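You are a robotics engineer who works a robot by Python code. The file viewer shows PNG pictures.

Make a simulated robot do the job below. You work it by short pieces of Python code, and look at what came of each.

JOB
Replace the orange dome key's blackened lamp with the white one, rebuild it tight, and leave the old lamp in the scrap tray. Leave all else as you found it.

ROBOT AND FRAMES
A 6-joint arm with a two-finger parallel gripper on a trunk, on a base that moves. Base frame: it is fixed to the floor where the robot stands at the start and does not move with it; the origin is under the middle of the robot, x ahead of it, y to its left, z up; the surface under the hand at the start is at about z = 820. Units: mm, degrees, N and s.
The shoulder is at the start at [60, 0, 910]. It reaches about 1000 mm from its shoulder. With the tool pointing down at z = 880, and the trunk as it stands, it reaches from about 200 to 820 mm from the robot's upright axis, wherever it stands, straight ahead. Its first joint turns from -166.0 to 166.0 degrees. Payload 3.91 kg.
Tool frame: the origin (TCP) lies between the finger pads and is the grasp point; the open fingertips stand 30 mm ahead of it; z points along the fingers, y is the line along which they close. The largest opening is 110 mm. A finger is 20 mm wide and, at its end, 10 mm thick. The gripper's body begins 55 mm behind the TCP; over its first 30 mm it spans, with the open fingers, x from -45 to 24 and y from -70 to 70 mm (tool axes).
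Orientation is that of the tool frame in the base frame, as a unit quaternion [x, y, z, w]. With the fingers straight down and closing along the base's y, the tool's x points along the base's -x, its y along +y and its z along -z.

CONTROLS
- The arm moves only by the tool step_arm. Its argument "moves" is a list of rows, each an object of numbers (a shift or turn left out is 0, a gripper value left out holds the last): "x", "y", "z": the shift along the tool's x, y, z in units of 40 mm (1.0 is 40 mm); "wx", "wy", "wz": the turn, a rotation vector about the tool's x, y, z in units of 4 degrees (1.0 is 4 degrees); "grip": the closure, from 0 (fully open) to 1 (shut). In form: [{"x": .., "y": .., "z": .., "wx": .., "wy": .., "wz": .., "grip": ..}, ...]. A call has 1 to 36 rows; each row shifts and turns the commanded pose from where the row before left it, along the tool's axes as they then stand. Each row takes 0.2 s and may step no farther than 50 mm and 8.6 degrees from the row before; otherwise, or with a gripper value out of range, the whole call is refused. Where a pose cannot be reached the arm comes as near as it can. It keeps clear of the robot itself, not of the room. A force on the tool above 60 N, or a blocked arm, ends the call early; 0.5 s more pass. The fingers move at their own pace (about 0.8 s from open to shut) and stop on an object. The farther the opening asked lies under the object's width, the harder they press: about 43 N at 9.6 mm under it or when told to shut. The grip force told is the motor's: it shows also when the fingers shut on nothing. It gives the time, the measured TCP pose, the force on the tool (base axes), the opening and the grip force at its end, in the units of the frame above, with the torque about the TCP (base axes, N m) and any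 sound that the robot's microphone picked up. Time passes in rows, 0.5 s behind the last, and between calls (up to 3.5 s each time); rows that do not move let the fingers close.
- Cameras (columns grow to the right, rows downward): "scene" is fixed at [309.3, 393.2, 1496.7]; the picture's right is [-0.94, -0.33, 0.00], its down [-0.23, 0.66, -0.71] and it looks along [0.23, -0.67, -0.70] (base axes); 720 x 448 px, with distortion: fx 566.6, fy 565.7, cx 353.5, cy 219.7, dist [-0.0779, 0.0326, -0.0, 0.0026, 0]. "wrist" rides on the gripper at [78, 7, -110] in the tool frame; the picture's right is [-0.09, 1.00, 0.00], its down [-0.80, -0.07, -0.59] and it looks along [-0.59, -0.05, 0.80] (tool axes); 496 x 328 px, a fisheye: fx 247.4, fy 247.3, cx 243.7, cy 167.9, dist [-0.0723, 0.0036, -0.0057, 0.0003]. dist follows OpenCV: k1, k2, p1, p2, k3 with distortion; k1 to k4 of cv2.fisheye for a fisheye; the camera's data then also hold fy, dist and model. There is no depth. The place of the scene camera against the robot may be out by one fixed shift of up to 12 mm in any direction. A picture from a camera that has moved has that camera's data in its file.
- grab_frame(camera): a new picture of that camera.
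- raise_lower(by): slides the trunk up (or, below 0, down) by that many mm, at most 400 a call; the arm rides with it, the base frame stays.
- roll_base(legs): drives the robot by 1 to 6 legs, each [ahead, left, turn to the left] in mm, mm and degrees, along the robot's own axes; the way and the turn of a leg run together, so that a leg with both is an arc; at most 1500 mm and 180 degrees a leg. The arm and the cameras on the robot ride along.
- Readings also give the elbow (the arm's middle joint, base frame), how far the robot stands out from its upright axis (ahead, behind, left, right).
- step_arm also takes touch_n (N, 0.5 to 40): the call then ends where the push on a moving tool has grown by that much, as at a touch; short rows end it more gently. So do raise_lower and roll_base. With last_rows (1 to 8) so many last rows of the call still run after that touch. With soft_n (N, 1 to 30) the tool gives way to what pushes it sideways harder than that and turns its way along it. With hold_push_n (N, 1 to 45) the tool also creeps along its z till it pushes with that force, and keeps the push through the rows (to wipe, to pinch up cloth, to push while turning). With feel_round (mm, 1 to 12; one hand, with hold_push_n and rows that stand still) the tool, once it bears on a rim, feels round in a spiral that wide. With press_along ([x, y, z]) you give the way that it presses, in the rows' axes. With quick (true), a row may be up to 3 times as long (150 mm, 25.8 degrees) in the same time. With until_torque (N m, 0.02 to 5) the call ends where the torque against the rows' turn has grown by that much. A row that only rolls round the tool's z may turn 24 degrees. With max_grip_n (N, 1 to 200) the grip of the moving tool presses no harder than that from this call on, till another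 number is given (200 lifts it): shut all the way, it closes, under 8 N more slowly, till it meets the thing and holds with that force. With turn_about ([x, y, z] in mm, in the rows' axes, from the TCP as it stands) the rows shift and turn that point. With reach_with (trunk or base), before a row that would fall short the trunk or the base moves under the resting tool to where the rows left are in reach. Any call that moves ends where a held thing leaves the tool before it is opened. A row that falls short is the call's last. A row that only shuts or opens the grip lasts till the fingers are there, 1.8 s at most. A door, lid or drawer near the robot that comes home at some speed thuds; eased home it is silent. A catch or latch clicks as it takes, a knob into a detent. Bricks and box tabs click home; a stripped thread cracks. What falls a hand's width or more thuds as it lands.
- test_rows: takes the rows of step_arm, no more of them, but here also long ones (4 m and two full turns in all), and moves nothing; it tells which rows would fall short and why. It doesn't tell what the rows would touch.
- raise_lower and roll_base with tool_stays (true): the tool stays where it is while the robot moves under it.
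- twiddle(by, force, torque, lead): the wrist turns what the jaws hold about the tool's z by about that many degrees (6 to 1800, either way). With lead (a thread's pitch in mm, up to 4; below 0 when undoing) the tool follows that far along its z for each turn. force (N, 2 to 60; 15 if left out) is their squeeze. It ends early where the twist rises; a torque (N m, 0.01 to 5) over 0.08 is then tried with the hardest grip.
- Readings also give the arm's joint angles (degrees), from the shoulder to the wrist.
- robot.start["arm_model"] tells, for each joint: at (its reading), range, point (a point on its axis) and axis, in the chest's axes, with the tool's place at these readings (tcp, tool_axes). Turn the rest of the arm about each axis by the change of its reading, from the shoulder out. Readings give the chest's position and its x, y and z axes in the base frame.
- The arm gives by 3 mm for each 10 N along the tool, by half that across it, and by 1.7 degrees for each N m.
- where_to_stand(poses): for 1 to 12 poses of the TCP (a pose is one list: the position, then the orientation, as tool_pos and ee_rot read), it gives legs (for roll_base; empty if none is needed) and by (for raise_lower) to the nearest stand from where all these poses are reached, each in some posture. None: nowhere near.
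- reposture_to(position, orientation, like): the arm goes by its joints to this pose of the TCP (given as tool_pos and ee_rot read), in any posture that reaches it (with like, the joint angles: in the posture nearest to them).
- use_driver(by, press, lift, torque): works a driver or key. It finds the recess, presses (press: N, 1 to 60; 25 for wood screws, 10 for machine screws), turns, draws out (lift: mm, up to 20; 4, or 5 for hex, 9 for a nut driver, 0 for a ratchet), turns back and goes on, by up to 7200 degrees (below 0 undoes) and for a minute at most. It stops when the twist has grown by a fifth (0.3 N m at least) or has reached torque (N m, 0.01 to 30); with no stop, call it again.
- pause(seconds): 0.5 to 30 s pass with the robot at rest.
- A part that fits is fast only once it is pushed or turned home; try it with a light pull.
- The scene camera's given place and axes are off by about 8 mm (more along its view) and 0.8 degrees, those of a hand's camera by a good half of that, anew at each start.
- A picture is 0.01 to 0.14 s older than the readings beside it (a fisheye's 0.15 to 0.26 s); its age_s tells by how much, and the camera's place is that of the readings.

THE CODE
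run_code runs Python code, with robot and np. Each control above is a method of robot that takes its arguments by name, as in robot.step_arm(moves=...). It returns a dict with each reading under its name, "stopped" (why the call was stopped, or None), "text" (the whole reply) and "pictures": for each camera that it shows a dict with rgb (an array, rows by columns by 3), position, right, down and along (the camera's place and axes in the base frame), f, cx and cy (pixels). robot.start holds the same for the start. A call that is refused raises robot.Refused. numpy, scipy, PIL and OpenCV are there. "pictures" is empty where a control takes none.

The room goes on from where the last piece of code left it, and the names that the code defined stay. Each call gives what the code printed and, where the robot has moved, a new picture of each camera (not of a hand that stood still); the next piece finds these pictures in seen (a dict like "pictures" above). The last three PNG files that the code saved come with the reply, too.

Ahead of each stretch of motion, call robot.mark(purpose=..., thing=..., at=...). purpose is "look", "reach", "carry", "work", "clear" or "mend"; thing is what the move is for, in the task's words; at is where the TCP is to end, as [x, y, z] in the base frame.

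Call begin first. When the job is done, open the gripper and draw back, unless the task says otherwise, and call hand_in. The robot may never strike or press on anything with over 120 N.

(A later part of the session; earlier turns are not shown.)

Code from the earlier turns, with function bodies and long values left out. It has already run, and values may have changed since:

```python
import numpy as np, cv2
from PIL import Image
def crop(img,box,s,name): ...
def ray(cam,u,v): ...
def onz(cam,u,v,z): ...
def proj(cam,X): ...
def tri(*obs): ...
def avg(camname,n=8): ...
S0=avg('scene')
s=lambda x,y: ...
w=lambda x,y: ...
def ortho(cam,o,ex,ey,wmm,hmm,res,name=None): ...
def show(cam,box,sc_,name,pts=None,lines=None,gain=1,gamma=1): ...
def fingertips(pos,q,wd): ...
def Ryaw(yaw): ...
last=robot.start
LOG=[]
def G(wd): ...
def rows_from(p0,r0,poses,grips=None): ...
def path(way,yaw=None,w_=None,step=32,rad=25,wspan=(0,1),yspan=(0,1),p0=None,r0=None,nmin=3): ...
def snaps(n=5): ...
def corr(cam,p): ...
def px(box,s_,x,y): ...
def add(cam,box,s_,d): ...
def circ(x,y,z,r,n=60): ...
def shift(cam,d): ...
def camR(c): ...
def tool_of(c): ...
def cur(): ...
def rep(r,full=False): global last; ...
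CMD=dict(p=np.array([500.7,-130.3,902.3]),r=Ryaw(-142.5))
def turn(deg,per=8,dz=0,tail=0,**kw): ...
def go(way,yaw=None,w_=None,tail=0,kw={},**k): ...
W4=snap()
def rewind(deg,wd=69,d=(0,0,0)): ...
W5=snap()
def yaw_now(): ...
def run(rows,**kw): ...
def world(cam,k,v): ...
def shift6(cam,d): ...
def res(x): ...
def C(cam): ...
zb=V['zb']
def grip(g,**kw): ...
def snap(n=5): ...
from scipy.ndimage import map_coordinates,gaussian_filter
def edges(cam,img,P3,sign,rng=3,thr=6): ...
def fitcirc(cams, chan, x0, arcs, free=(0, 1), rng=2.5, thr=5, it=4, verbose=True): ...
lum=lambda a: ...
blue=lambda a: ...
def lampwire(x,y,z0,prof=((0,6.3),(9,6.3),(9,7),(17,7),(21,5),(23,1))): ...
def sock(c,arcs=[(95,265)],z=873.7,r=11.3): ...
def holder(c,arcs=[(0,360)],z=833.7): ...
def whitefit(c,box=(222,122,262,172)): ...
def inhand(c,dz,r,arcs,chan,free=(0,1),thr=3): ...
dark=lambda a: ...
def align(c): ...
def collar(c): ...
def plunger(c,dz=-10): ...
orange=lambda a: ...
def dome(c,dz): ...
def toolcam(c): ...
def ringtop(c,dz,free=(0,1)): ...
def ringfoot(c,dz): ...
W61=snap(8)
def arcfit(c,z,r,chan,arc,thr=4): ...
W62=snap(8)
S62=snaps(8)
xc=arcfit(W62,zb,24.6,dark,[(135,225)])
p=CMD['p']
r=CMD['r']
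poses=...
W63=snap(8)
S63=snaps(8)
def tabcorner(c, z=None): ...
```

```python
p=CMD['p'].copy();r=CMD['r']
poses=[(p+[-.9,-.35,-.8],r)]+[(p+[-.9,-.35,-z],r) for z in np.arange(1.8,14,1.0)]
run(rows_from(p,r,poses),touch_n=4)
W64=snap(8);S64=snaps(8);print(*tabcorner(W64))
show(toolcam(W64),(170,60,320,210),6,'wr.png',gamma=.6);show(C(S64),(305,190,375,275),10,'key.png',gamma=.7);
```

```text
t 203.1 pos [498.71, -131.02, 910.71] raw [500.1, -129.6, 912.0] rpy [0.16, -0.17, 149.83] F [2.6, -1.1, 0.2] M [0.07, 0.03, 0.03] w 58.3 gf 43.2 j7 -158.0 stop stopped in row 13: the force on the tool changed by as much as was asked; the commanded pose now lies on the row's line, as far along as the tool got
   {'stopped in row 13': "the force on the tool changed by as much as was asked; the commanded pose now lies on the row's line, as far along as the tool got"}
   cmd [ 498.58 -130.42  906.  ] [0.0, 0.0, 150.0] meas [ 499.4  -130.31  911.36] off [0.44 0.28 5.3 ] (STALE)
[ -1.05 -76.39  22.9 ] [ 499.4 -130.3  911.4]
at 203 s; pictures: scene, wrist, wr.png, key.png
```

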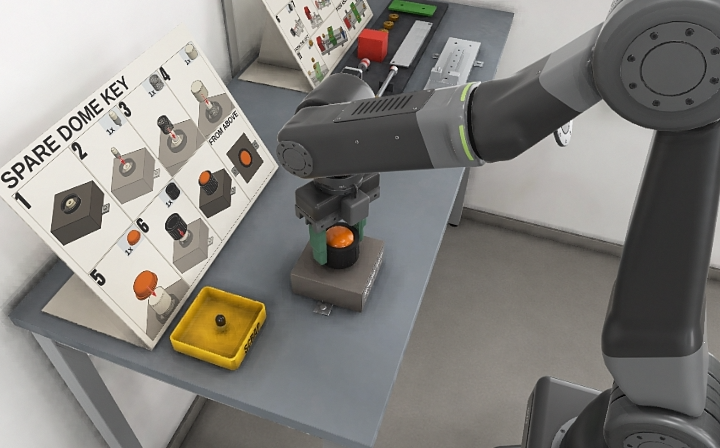

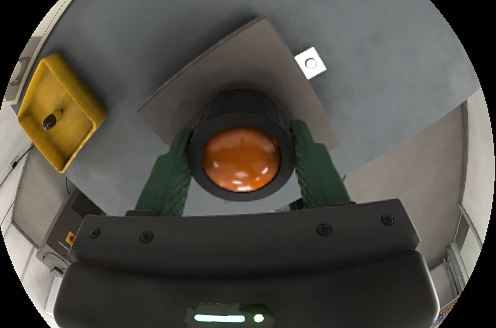

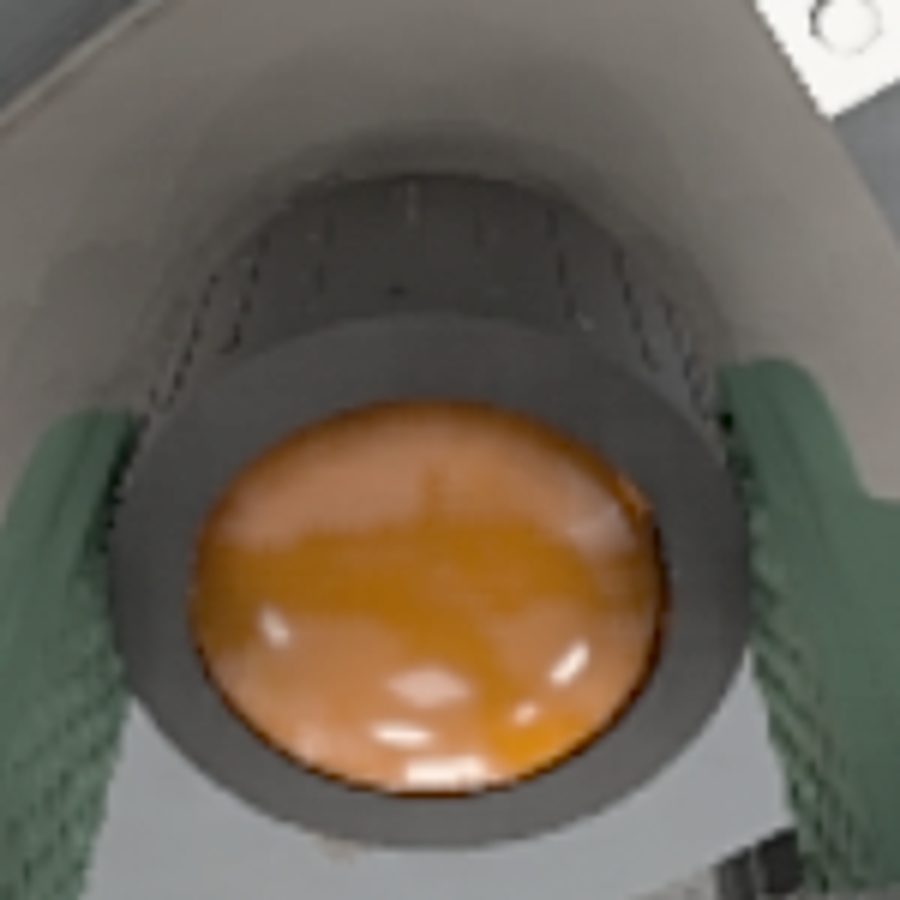

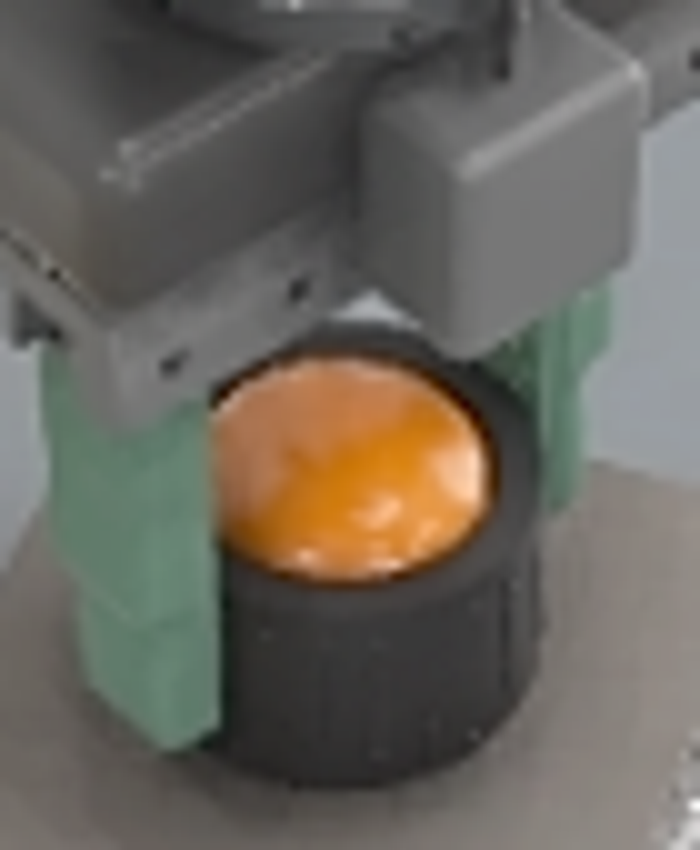

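```python
robot.mark(purpose='work',thing="screw the black ring down tight",at=[499.3,-129.8,904.5])
CMD['p']=last['m'].copy()
p=CMD['p'].copy();r=CMD['r']
run(rows_from(p,r,[(p+[.3,.1,-1.3],r)])+[{'x':0.},{'x':0.}])
tot=0
for i in range(3):
    turn(-100,8.4,dz=-.555,tail=2,until_torque=.2);tot+=100
    if last['stopped'] or last['mean force'][2]>12: break
W65=snap(8);S65=snaps(8)
show(C(S65),(305,190,375,275),10,'key.png',gamma=.7);
```

```text
t 203.7 pos [498.77, -131.04, 910.62] raw [500.1, -129.5, 912.0] rpy [0.18, -0.18, 149.83] F [-0.9, -2.6, 4.0] M [0.04, 0.08, 0.0] w 58.3 gf 43.1 j7 -158.0 stop None
   {'mean force': [-0.55, -3.2, 3.65]}
   cmd [ 499.7  -130.21  910.06] [0.0, 0.0, 150.0] meas [ 499.44 -130.27  911.31] off [-0.19  0.42  0.16] 
t 206.6 pos [497.61, -130.03, 909.09] raw [498.8, -131.2, 910.9] rpy [0.09, 0.14, 49.88] F [-4.6, -1.0, 5.6] M [0.21, 0.08, 0.05] w 58.3 gf 43.1 j7 -58.3 stop None
   {'mean force': [-4.17, -1.85, 4.35]}
   cmd [ 499.7  -130.21  909.5 ] [0.0, 0.0, 50.0] meas [ 498.21 -130.62  910.  ] off [-0.87 -0.13 -0.81] 
t 209.5 pos [498.88, -129.64, 909.33] raw [499.3, -129.4, 909.8] rpy [0.12, 0.19, -50.04] F [-5.0, 0.9, 1.1] M [0.31, -0.06, 0.01] w 58.3 gf 42.9 j7 41.7 stop None
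   {'mean force': [-5.0, 1.2, 2.23]}
   cmd [ 499.7  -130.21  908.95] [0.0, 0.0, -50.0] meas [ 499.09 -129.52  909.56] off [ 0.14  0.51 -0.05] 
t 212.4 pos [500.1, -130.52, 908.45] raw [499.7, -128.6, 909.2] rpy [0.1, 0.1, -150.29] F [-2.0, 0.6, -1.1] M [0.01, -0.06, 0.05] w 58.3 gf 42.6 j7 142.1 stop None
   {'mean force': [-2.3, 1.15, -1.51]}
   cmd [ 499.7  -130.21  908.39] [0.0, 0.0, -150.0] meas [ 499.9  -129.56  908.82] off [0.54 0.48 0.89]
at 212 s; pictures: scene, wrist, key.png
```

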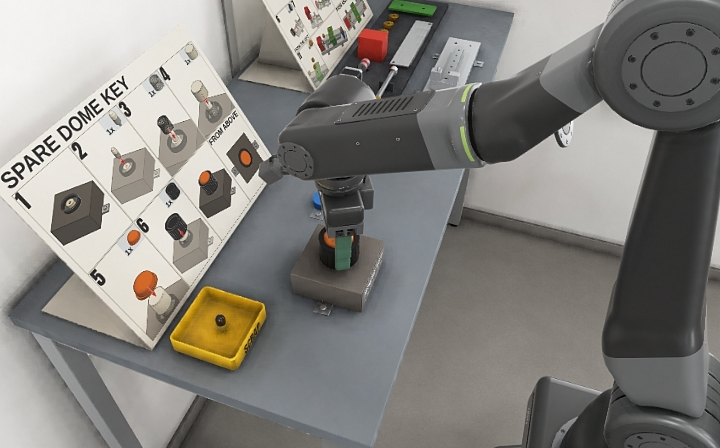

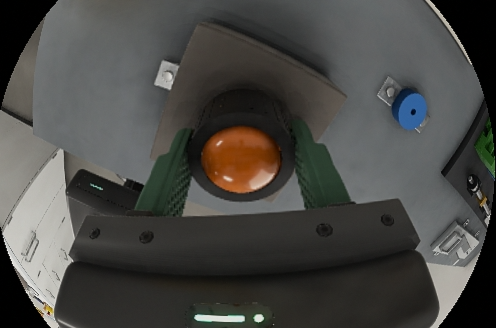

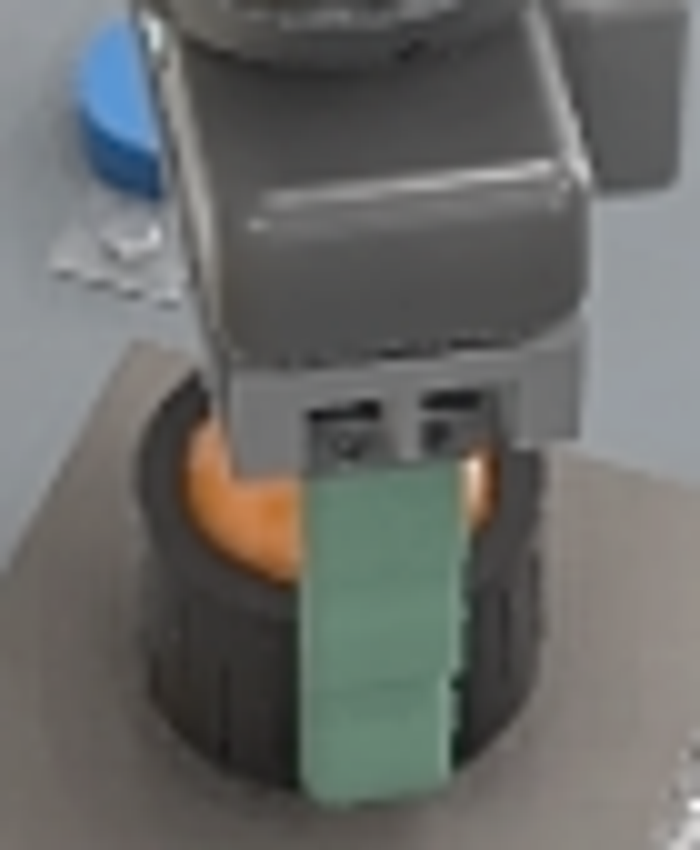

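```python
for s_ in range(2):
    rewind(300,d=(-.4,0,-.4) if s_==0 else (0,0,0))
    turn(-300,8.4,dz=-1.75,until_torque=.2);tot+=300
    if last['stopped']: break
print(tot)
W66=snap(8);S66=snaps(8)
show(C(S66),(305,190,375,275),10,'key.png',gamma=.7);
```

```text
t 217.1 pos [499.22, -130.38, 908.48] raw [500.2, -130.2, 909.2] rpy [-0.05, 0.16, 150.27] F [1.8, -0.5, 2.3] M [-0.03, -0.07, -0.01] w 58.3 gf 43.3 j7 -158.7 stop None
   {'mean force': [0.59, -0.3, 0.72]}
   cmd [ 499.3  -130.21  907.99] [0.0, 0.0, 150.0] meas [ 499.71 -130.29  908.84] off [ 0.32 -0.03  0.63] 
t 224.7 pos [499.71, -129.1, 907.64] raw [500.4, -129.3, 907.7] rpy [-0.08, 0.05, -150.02] F [3.0, 1.8, 0.0] M [0.2, -0.02, -0.01] w 58.3 gf 42.9 j7 141.7 stop None
   cmd [ 499.3  -130.21  906.24] [0.0, 0.0, -150.0] meas [ 500.05 -129.2   907.67] off [0.3  0.74 1.43] 
t 229.9 pos [499.53, -128.34, 908.15] raw [498.7, -129.2, 909.3] rpy [0.14, 0.17, 150.29] F [-3.3, 0.8, -0.2] M [-0.01, -0.04, -0.04] w 58.0 gf 42.6 j7 -158.4 stop None
   {'mean force': [-1.05, 0.46, -0.12]}
   cmd [ 499.3  -130.21  906.24] [0.0, 0.0, 150.0] meas [ 499.12 -128.77  908.72] off [-0.03  1.37  2.52] 
t 237.5 pos [498.76, -130.62, 906.59] raw [499.5, -129.5, 907.8] rpy [0.13, 0.07, -149.79] F [-2.8, 0.9, -0.3] M [-0.03, -0.11, 0.06] w 58.0 gf 42.8 j7 141.6 stop None
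   cmd [ 499.3  -130.21  904.49] [0.0, 0.0, -150.0] meas [ 499.13 -130.06  907.2 ] off [0.24 0.02 2.79] 
900
at 237 s; pictures: scene, wrist, key.png
```

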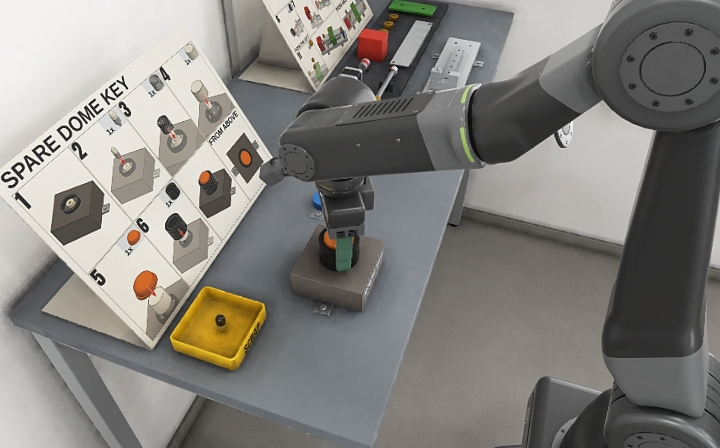

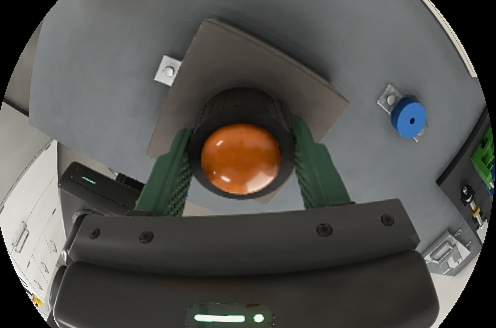

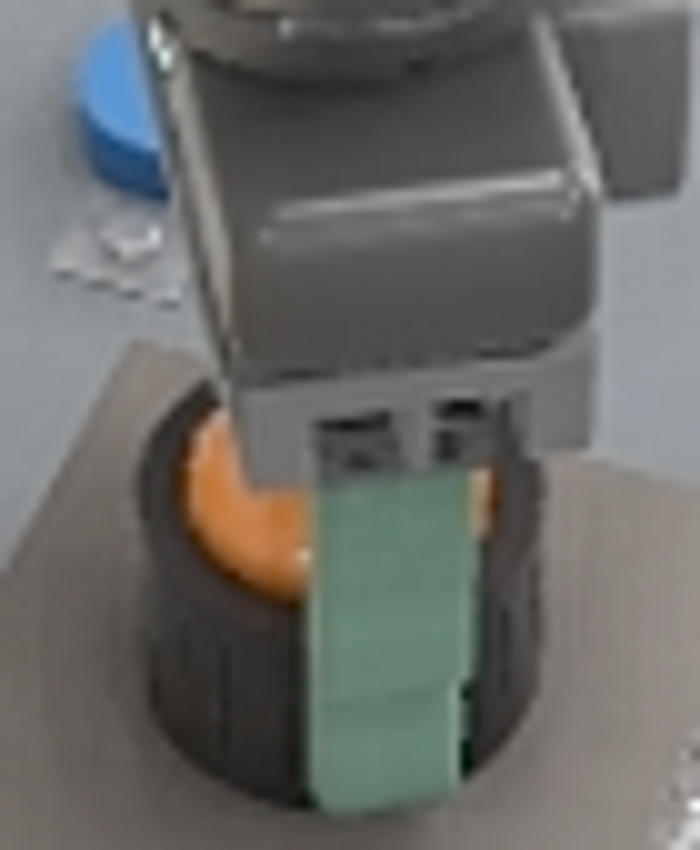

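```python
rewind(300)
turn(-150,8.4,dz=-.85,until_torque=.15);tot+=150
if not last['stopped']:
    turn(-108,3,dz=-.6,until_torque=.15)
print(tot,yaw_now())
W67=snap(8);S67=snaps(8)
show(C(S67),(305,190,375,275),10,'key.png',gamma=.7);
```

```text
t 242.2 pos [498.76, -129.48, 909.03] raw [498.9, -128.6, 910.5] rpy [-0.22, -0.01, 150.56] F [-0.4, 2.8, 0.0] M [0.0, -0.03, 0.02] w 58.0 gf 42.6 j7 -159.1 stop None
   {'mean force': [0.41, 0.68, -0.07]}
   cmd [ 499.3  -130.21  904.49] [0.0, 0.0, 150.0] meas [ 498.83 -129.04  909.76] off [-0.54  1.07  5.3 ] 
t 246.2 pos [499.63, -129.5, 908.54] raw [498.5, -129.4, 909.9] rpy [-0.34, 0.08, 0.62] F [-1.6, 0.9, -0.5] M [-0.03, -0.05, 0.0] w 58.0 gf 42.6 j7 -8.6 stop None
   cmd [ 499.3  -130.21  903.64] [0.0, 0.0, -0.0] meas [ 499.06 -129.45  909.22] off [-0.    0.63  5.73] 
t 248.3 pos [499.0, -131.18, 908.45] raw [498.5, -129.3, 909.8] rpy [-0.24, 0.13, -14.8] F [-2.3, 0.2, 2.3] M [-0.01, -0.02, -0.18] w 58.0 gf 42.6 j7 6.7 stop stopped in row 6: the torque grew by the amount asked; the commanded pose is now the measured one
   {'stopped in row 6': 'the torque grew by the amount asked; the commanded pose is now the measured one'}
   cmd [ 499.3  -130.21  903.04] [0.0, 0.0, -108.0] meas [ 498.75 -130.24  909.12] off [-0.21 -0.06  5.39] (STALE)
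1050 -14.79791752549952
at 248 s; pictures: scene, wrist, key.png
```

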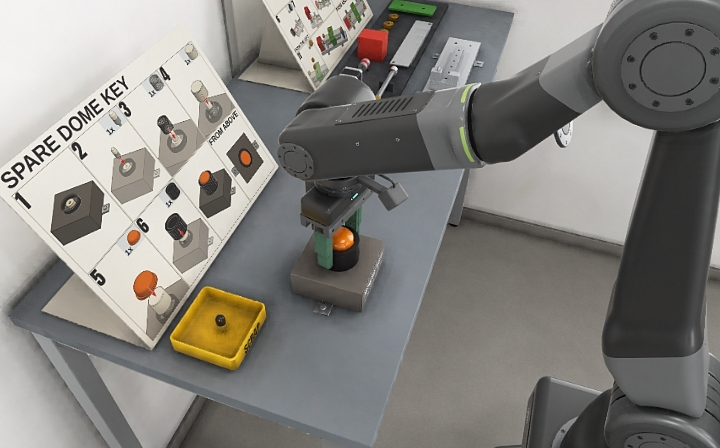

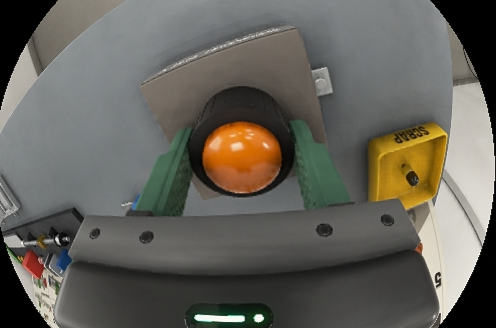

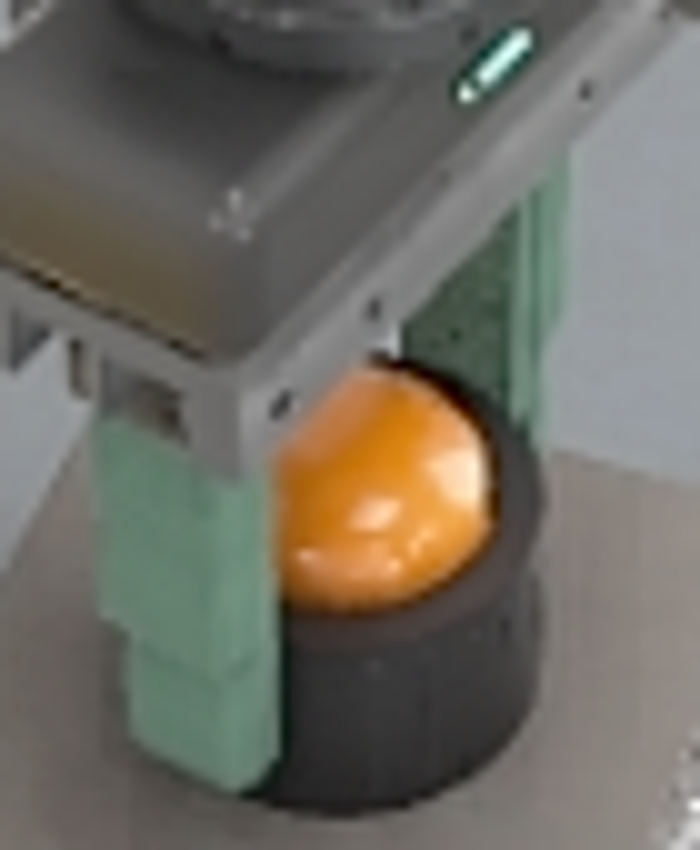

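```python
CMD['p']=last['m'].copy();CMD['r']=Ryaw(yaw_now())
for i in range(10):
    turn(-2.5,1.25,tail=1)
    if last['moment'][2]>.33 or last['stopped'] or 'heard' in last: break
W68=snap(8);S68=snaps(8)
```

```text
t 249.0 pos [499.65, -129.66, 908.4] raw [498.5, -129.3, 909.8] rpy [-0.28, 0.03, -16.87] F [-1.9, -2.3, 0.3] M [-0.01, -0.07, 0.22] w 58.0 gf 42.7 j7 8.8 stop None
   cmd [ 498.75 -130.24  909.12] [0.0, 0.0, -17.3] meas [ 499.08 -129.48  909.1 ] off [ 0.61  1.1  -0.12] 
t 249.6 pos [499.0, -129.74, 908.6] raw [498.5, -129.3, 909.8] rpy [-0.27, 0.17, -19.25] F [-2.0, -2.7, -0.2] M [-0.01, -0.01, 0.23] w 58.0 gf 42.9 j7 11.2 stop None
   cmd [ 498.75 -130.24  909.12] [0.0, 0.0, -19.8] meas [ 498.75 -129.52  909.2 ] off [0.3  1.12 0.14] 
t 250.4 pos [499.03, -130.5, 909.17] raw [498.5, -129.3, 909.8] rpy [-0.16, 0.11, -21.69] F [0.5, 2.4, -1.0] M [-0.06, -0.01, 0.26] w 58.0 gf 43.0 j7 13.5 stop None
   cmd [ 498.75 -130.24  909.12] [0.0, 0.0, -22.3] meas [ 498.76 -129.9   909.48] off [-0.06 -0.02  0.66] 
t 251.0 pos [500.1, -130.05, 909.3] raw [498.5, -129.3, 909.8] rpy [-0.28, 0.1, -23.95] F [0.4, 2.5, -0.1] M [-0.04, -0.02, 0.33] w 58.0 gf 43.1 j7 15.8 stop None
   cmd [ 498.75 -130.24  909.12] [0.0, 0.0, -24.8] meas [ 499.3  -129.68  909.55] off [0.49 0.19 0.45] 
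t 251.7 pos [499.04, -129.37, 907.94] raw [498.5, -129.3, 909.8] rpy [-0.31, 0.07, -26.36] F [0.5, 3.1, 1.0] M [0.01, -0.03, 0.29] w 58.0 gf 43.3 j7 18.2 stop None
   cmd [ 498.75 -130.24  909.12] [0.0, 0.0, -27.3] meas [ 498.77 -129.34  908.87] off [-0.06  0.44 -0.55] 
t 252.4 pos [499.51, -129.49, 909.9] raw [498.5, -129.3, 909.8] rpy [-0.22, 0.09, -28.88] F [-0.2, 2.3, 0.2] M [0.01, -0.05, 0.26] w 58.0 gf 43.0 j7 20.8 stop None
   cmd [ 498.75 -130.24  909.12] [0.0, 0.0, -29.8] meas [ 499.   -129.4   909.85] off [0.28 0.5  0.66] 
t 253.1 pos [500.31, -130.58, 908.54] raw [498.8, -129.4, 909.8] rpy [-0.26, 0.21, -30.24] F [-2.2, -0.2, -0.3] M [0.08, 0.01, 0.85] w 58.0 gf 43.0 j7 22.1 stop None
   cmd [ 498.75 -130.24  909.12] [0.0, 0.0, -32.3] meas [ 499.56 -129.99  909.17] off [1.14 0.28 0.13]
at 253 s; pictures: scene, wrist
```

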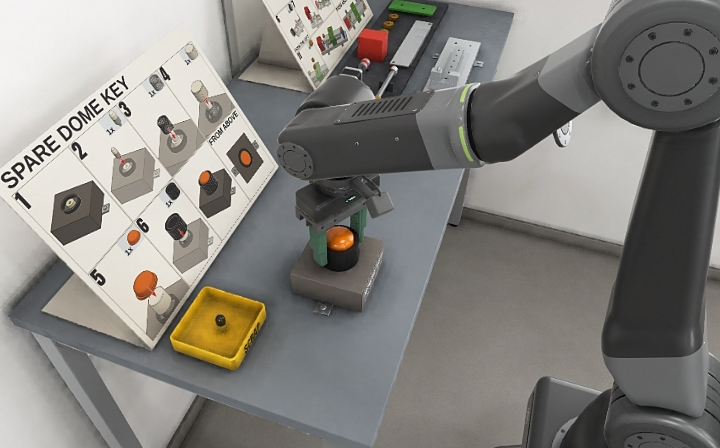

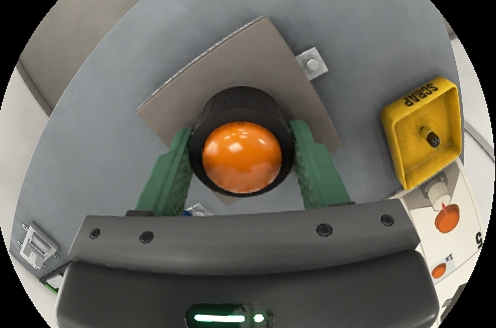

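```python
robot.mark(purpose='clear',thing="the rebuilt dome key",at=[480,-115,1050])
grip(G(84))
go([(CMD['p'][0],CMD['p'][1],975),(480,-115,1050)],0,110,rad=30,yspan=(.3,1),tail=2)
W69=snap(8);S69=snaps(8)
ims=[show(c,(285,200,395,325),6,None,gamma=.75) for c in (S0,S69)]
im=Image.new('RGB',(ims[0].width*2,ims[0].height))
for i,a in enumerate(ims): im.paste(a,(i*a.width,0))
im.save('key.png')
d=np.abs(S69['rgb'].astype(int)-S0['rgb']).max(2);Image.fromarray(np.clip(d*4,0,255).astype(np.uint8)).resize((1440,896)).save('diff.png')
show(S69,(160,275,280,380),7,'tray.png',gamma=.8)
print([l.get('heard') for l in LOG if l.get('heard')])
```

```text
t 254.0 pos [501.06, -129.98, 908.6] raw [499.5, -129.7, 909.3] rpy [-0.21, 0.24, -31.79] F [-0.2, 0.0, 0.2] M [-0.04, 0.03, -0.03] w 84.0 gf 0.0 j7 23.6 stop None
   {'mean force': [-0.66, 0.15, -0.8]}
   cmd [ 498.75 -130.24  909.12] [0.0, 0.0, -32.3] meas [ 500.28 -129.84  908.95] off [1.63 0.38 0.07] 
t 256.1 pos [479.88, -112.44, 1049.47] raw [480.0, -112.8, 1049.4] rpy [-0.17, 0.18, 0.22] F [-0.3, -0.5, 0.7] M [-0.01, -0.05, 0.02] w 110.0 gf 0.1 j7 -6.5 stop None
   {'mean force': [-0.05, 0.11, 0.23]}
   cmd [ 480. -115. 1050.] [0.0, 0.0, -0.0] meas [ 479.94 -112.62 1049.44] off [-0.05  2.36 -0.63] 
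['pop', 'snap']
at 256 s; pictures: scene, wrist, key.png, diff.png, tray.png
```

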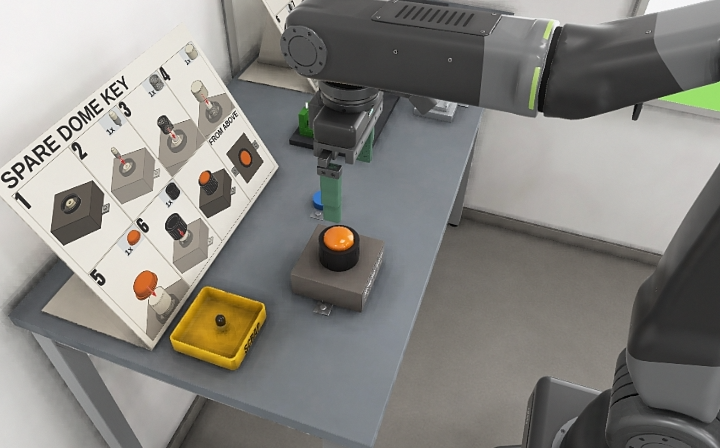

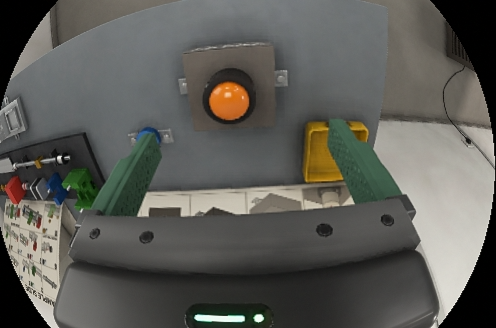

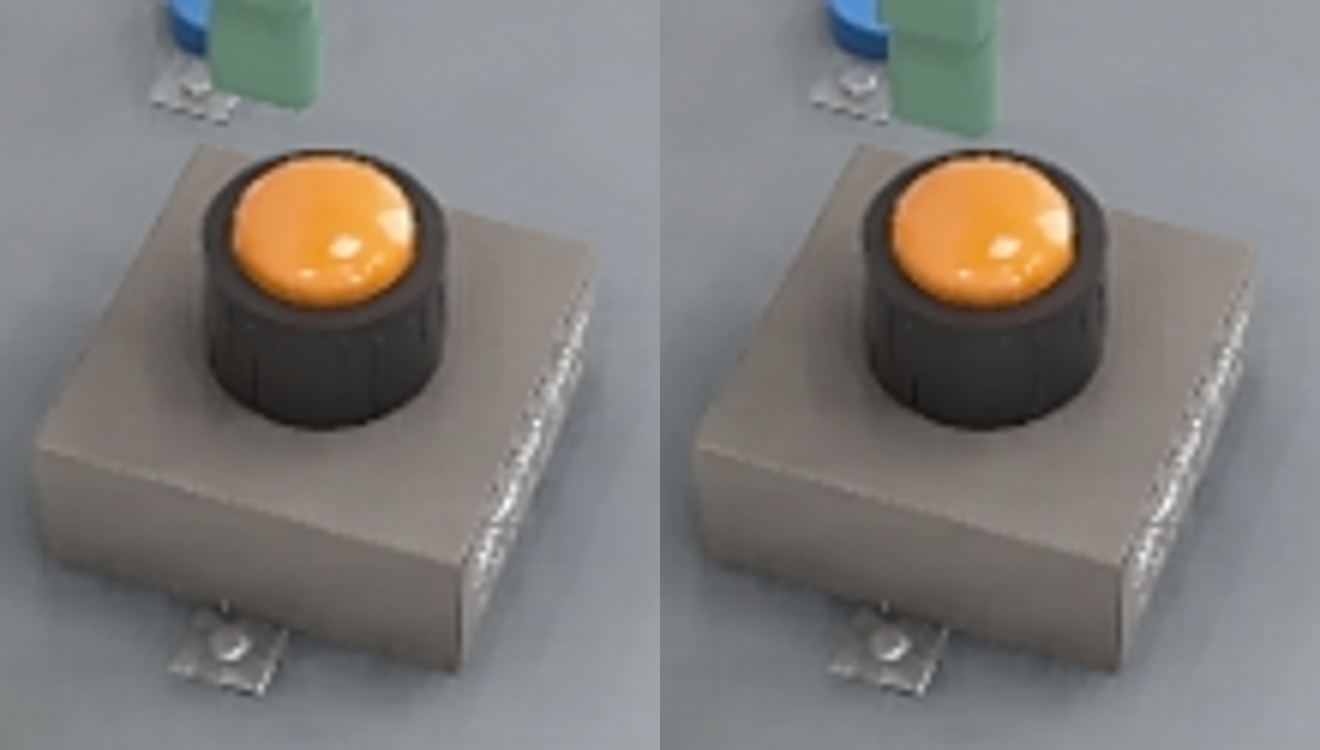

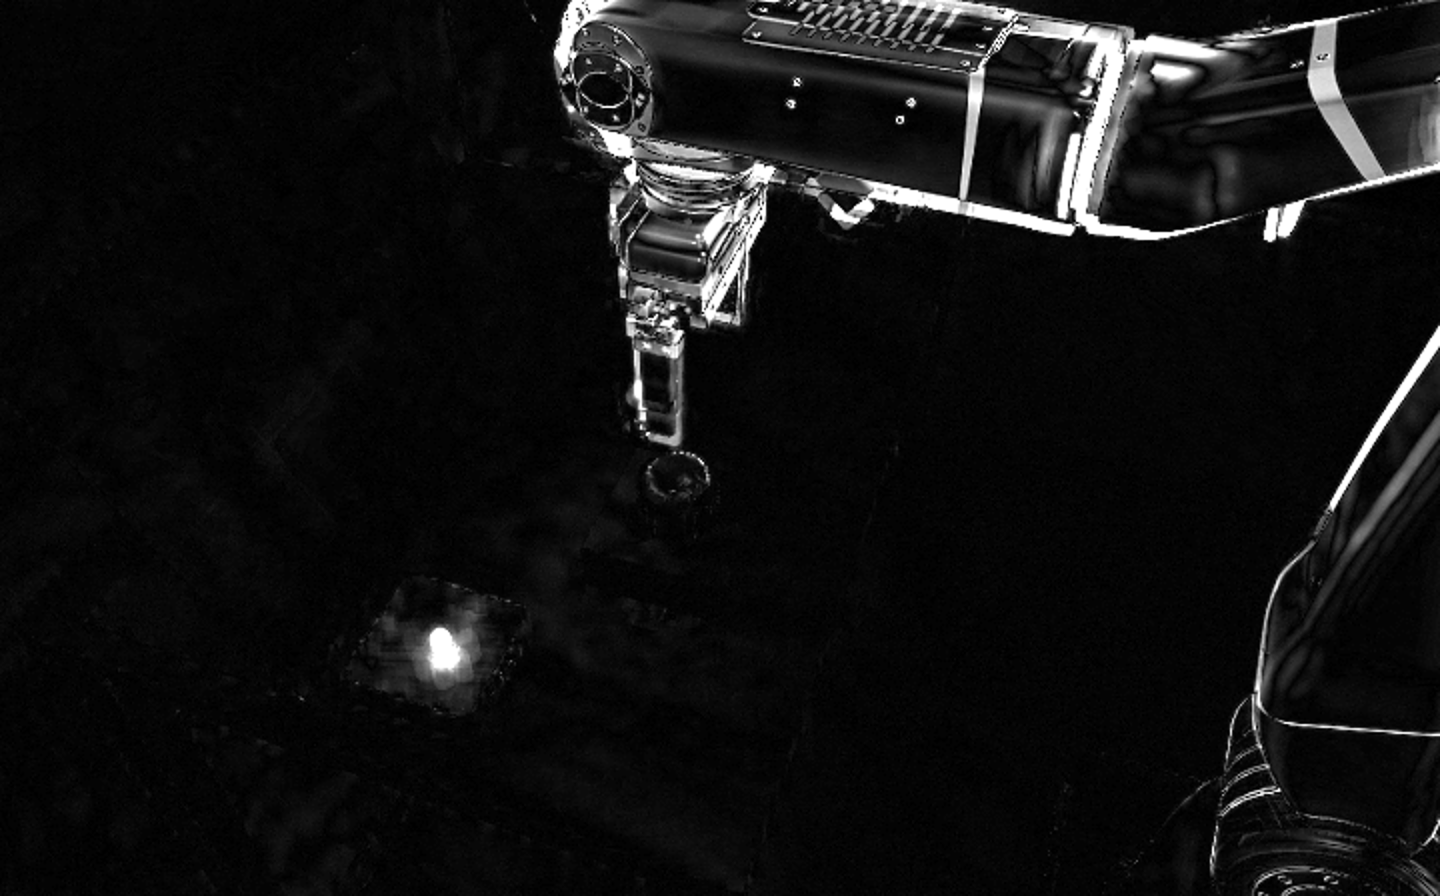

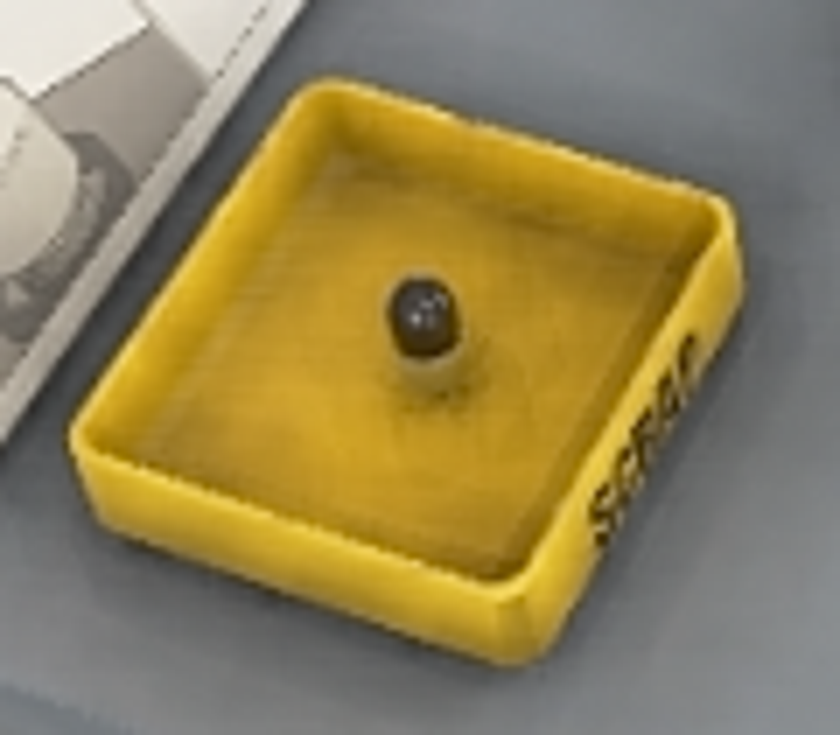

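Request:
hand_in()

```text
Handed in.
```

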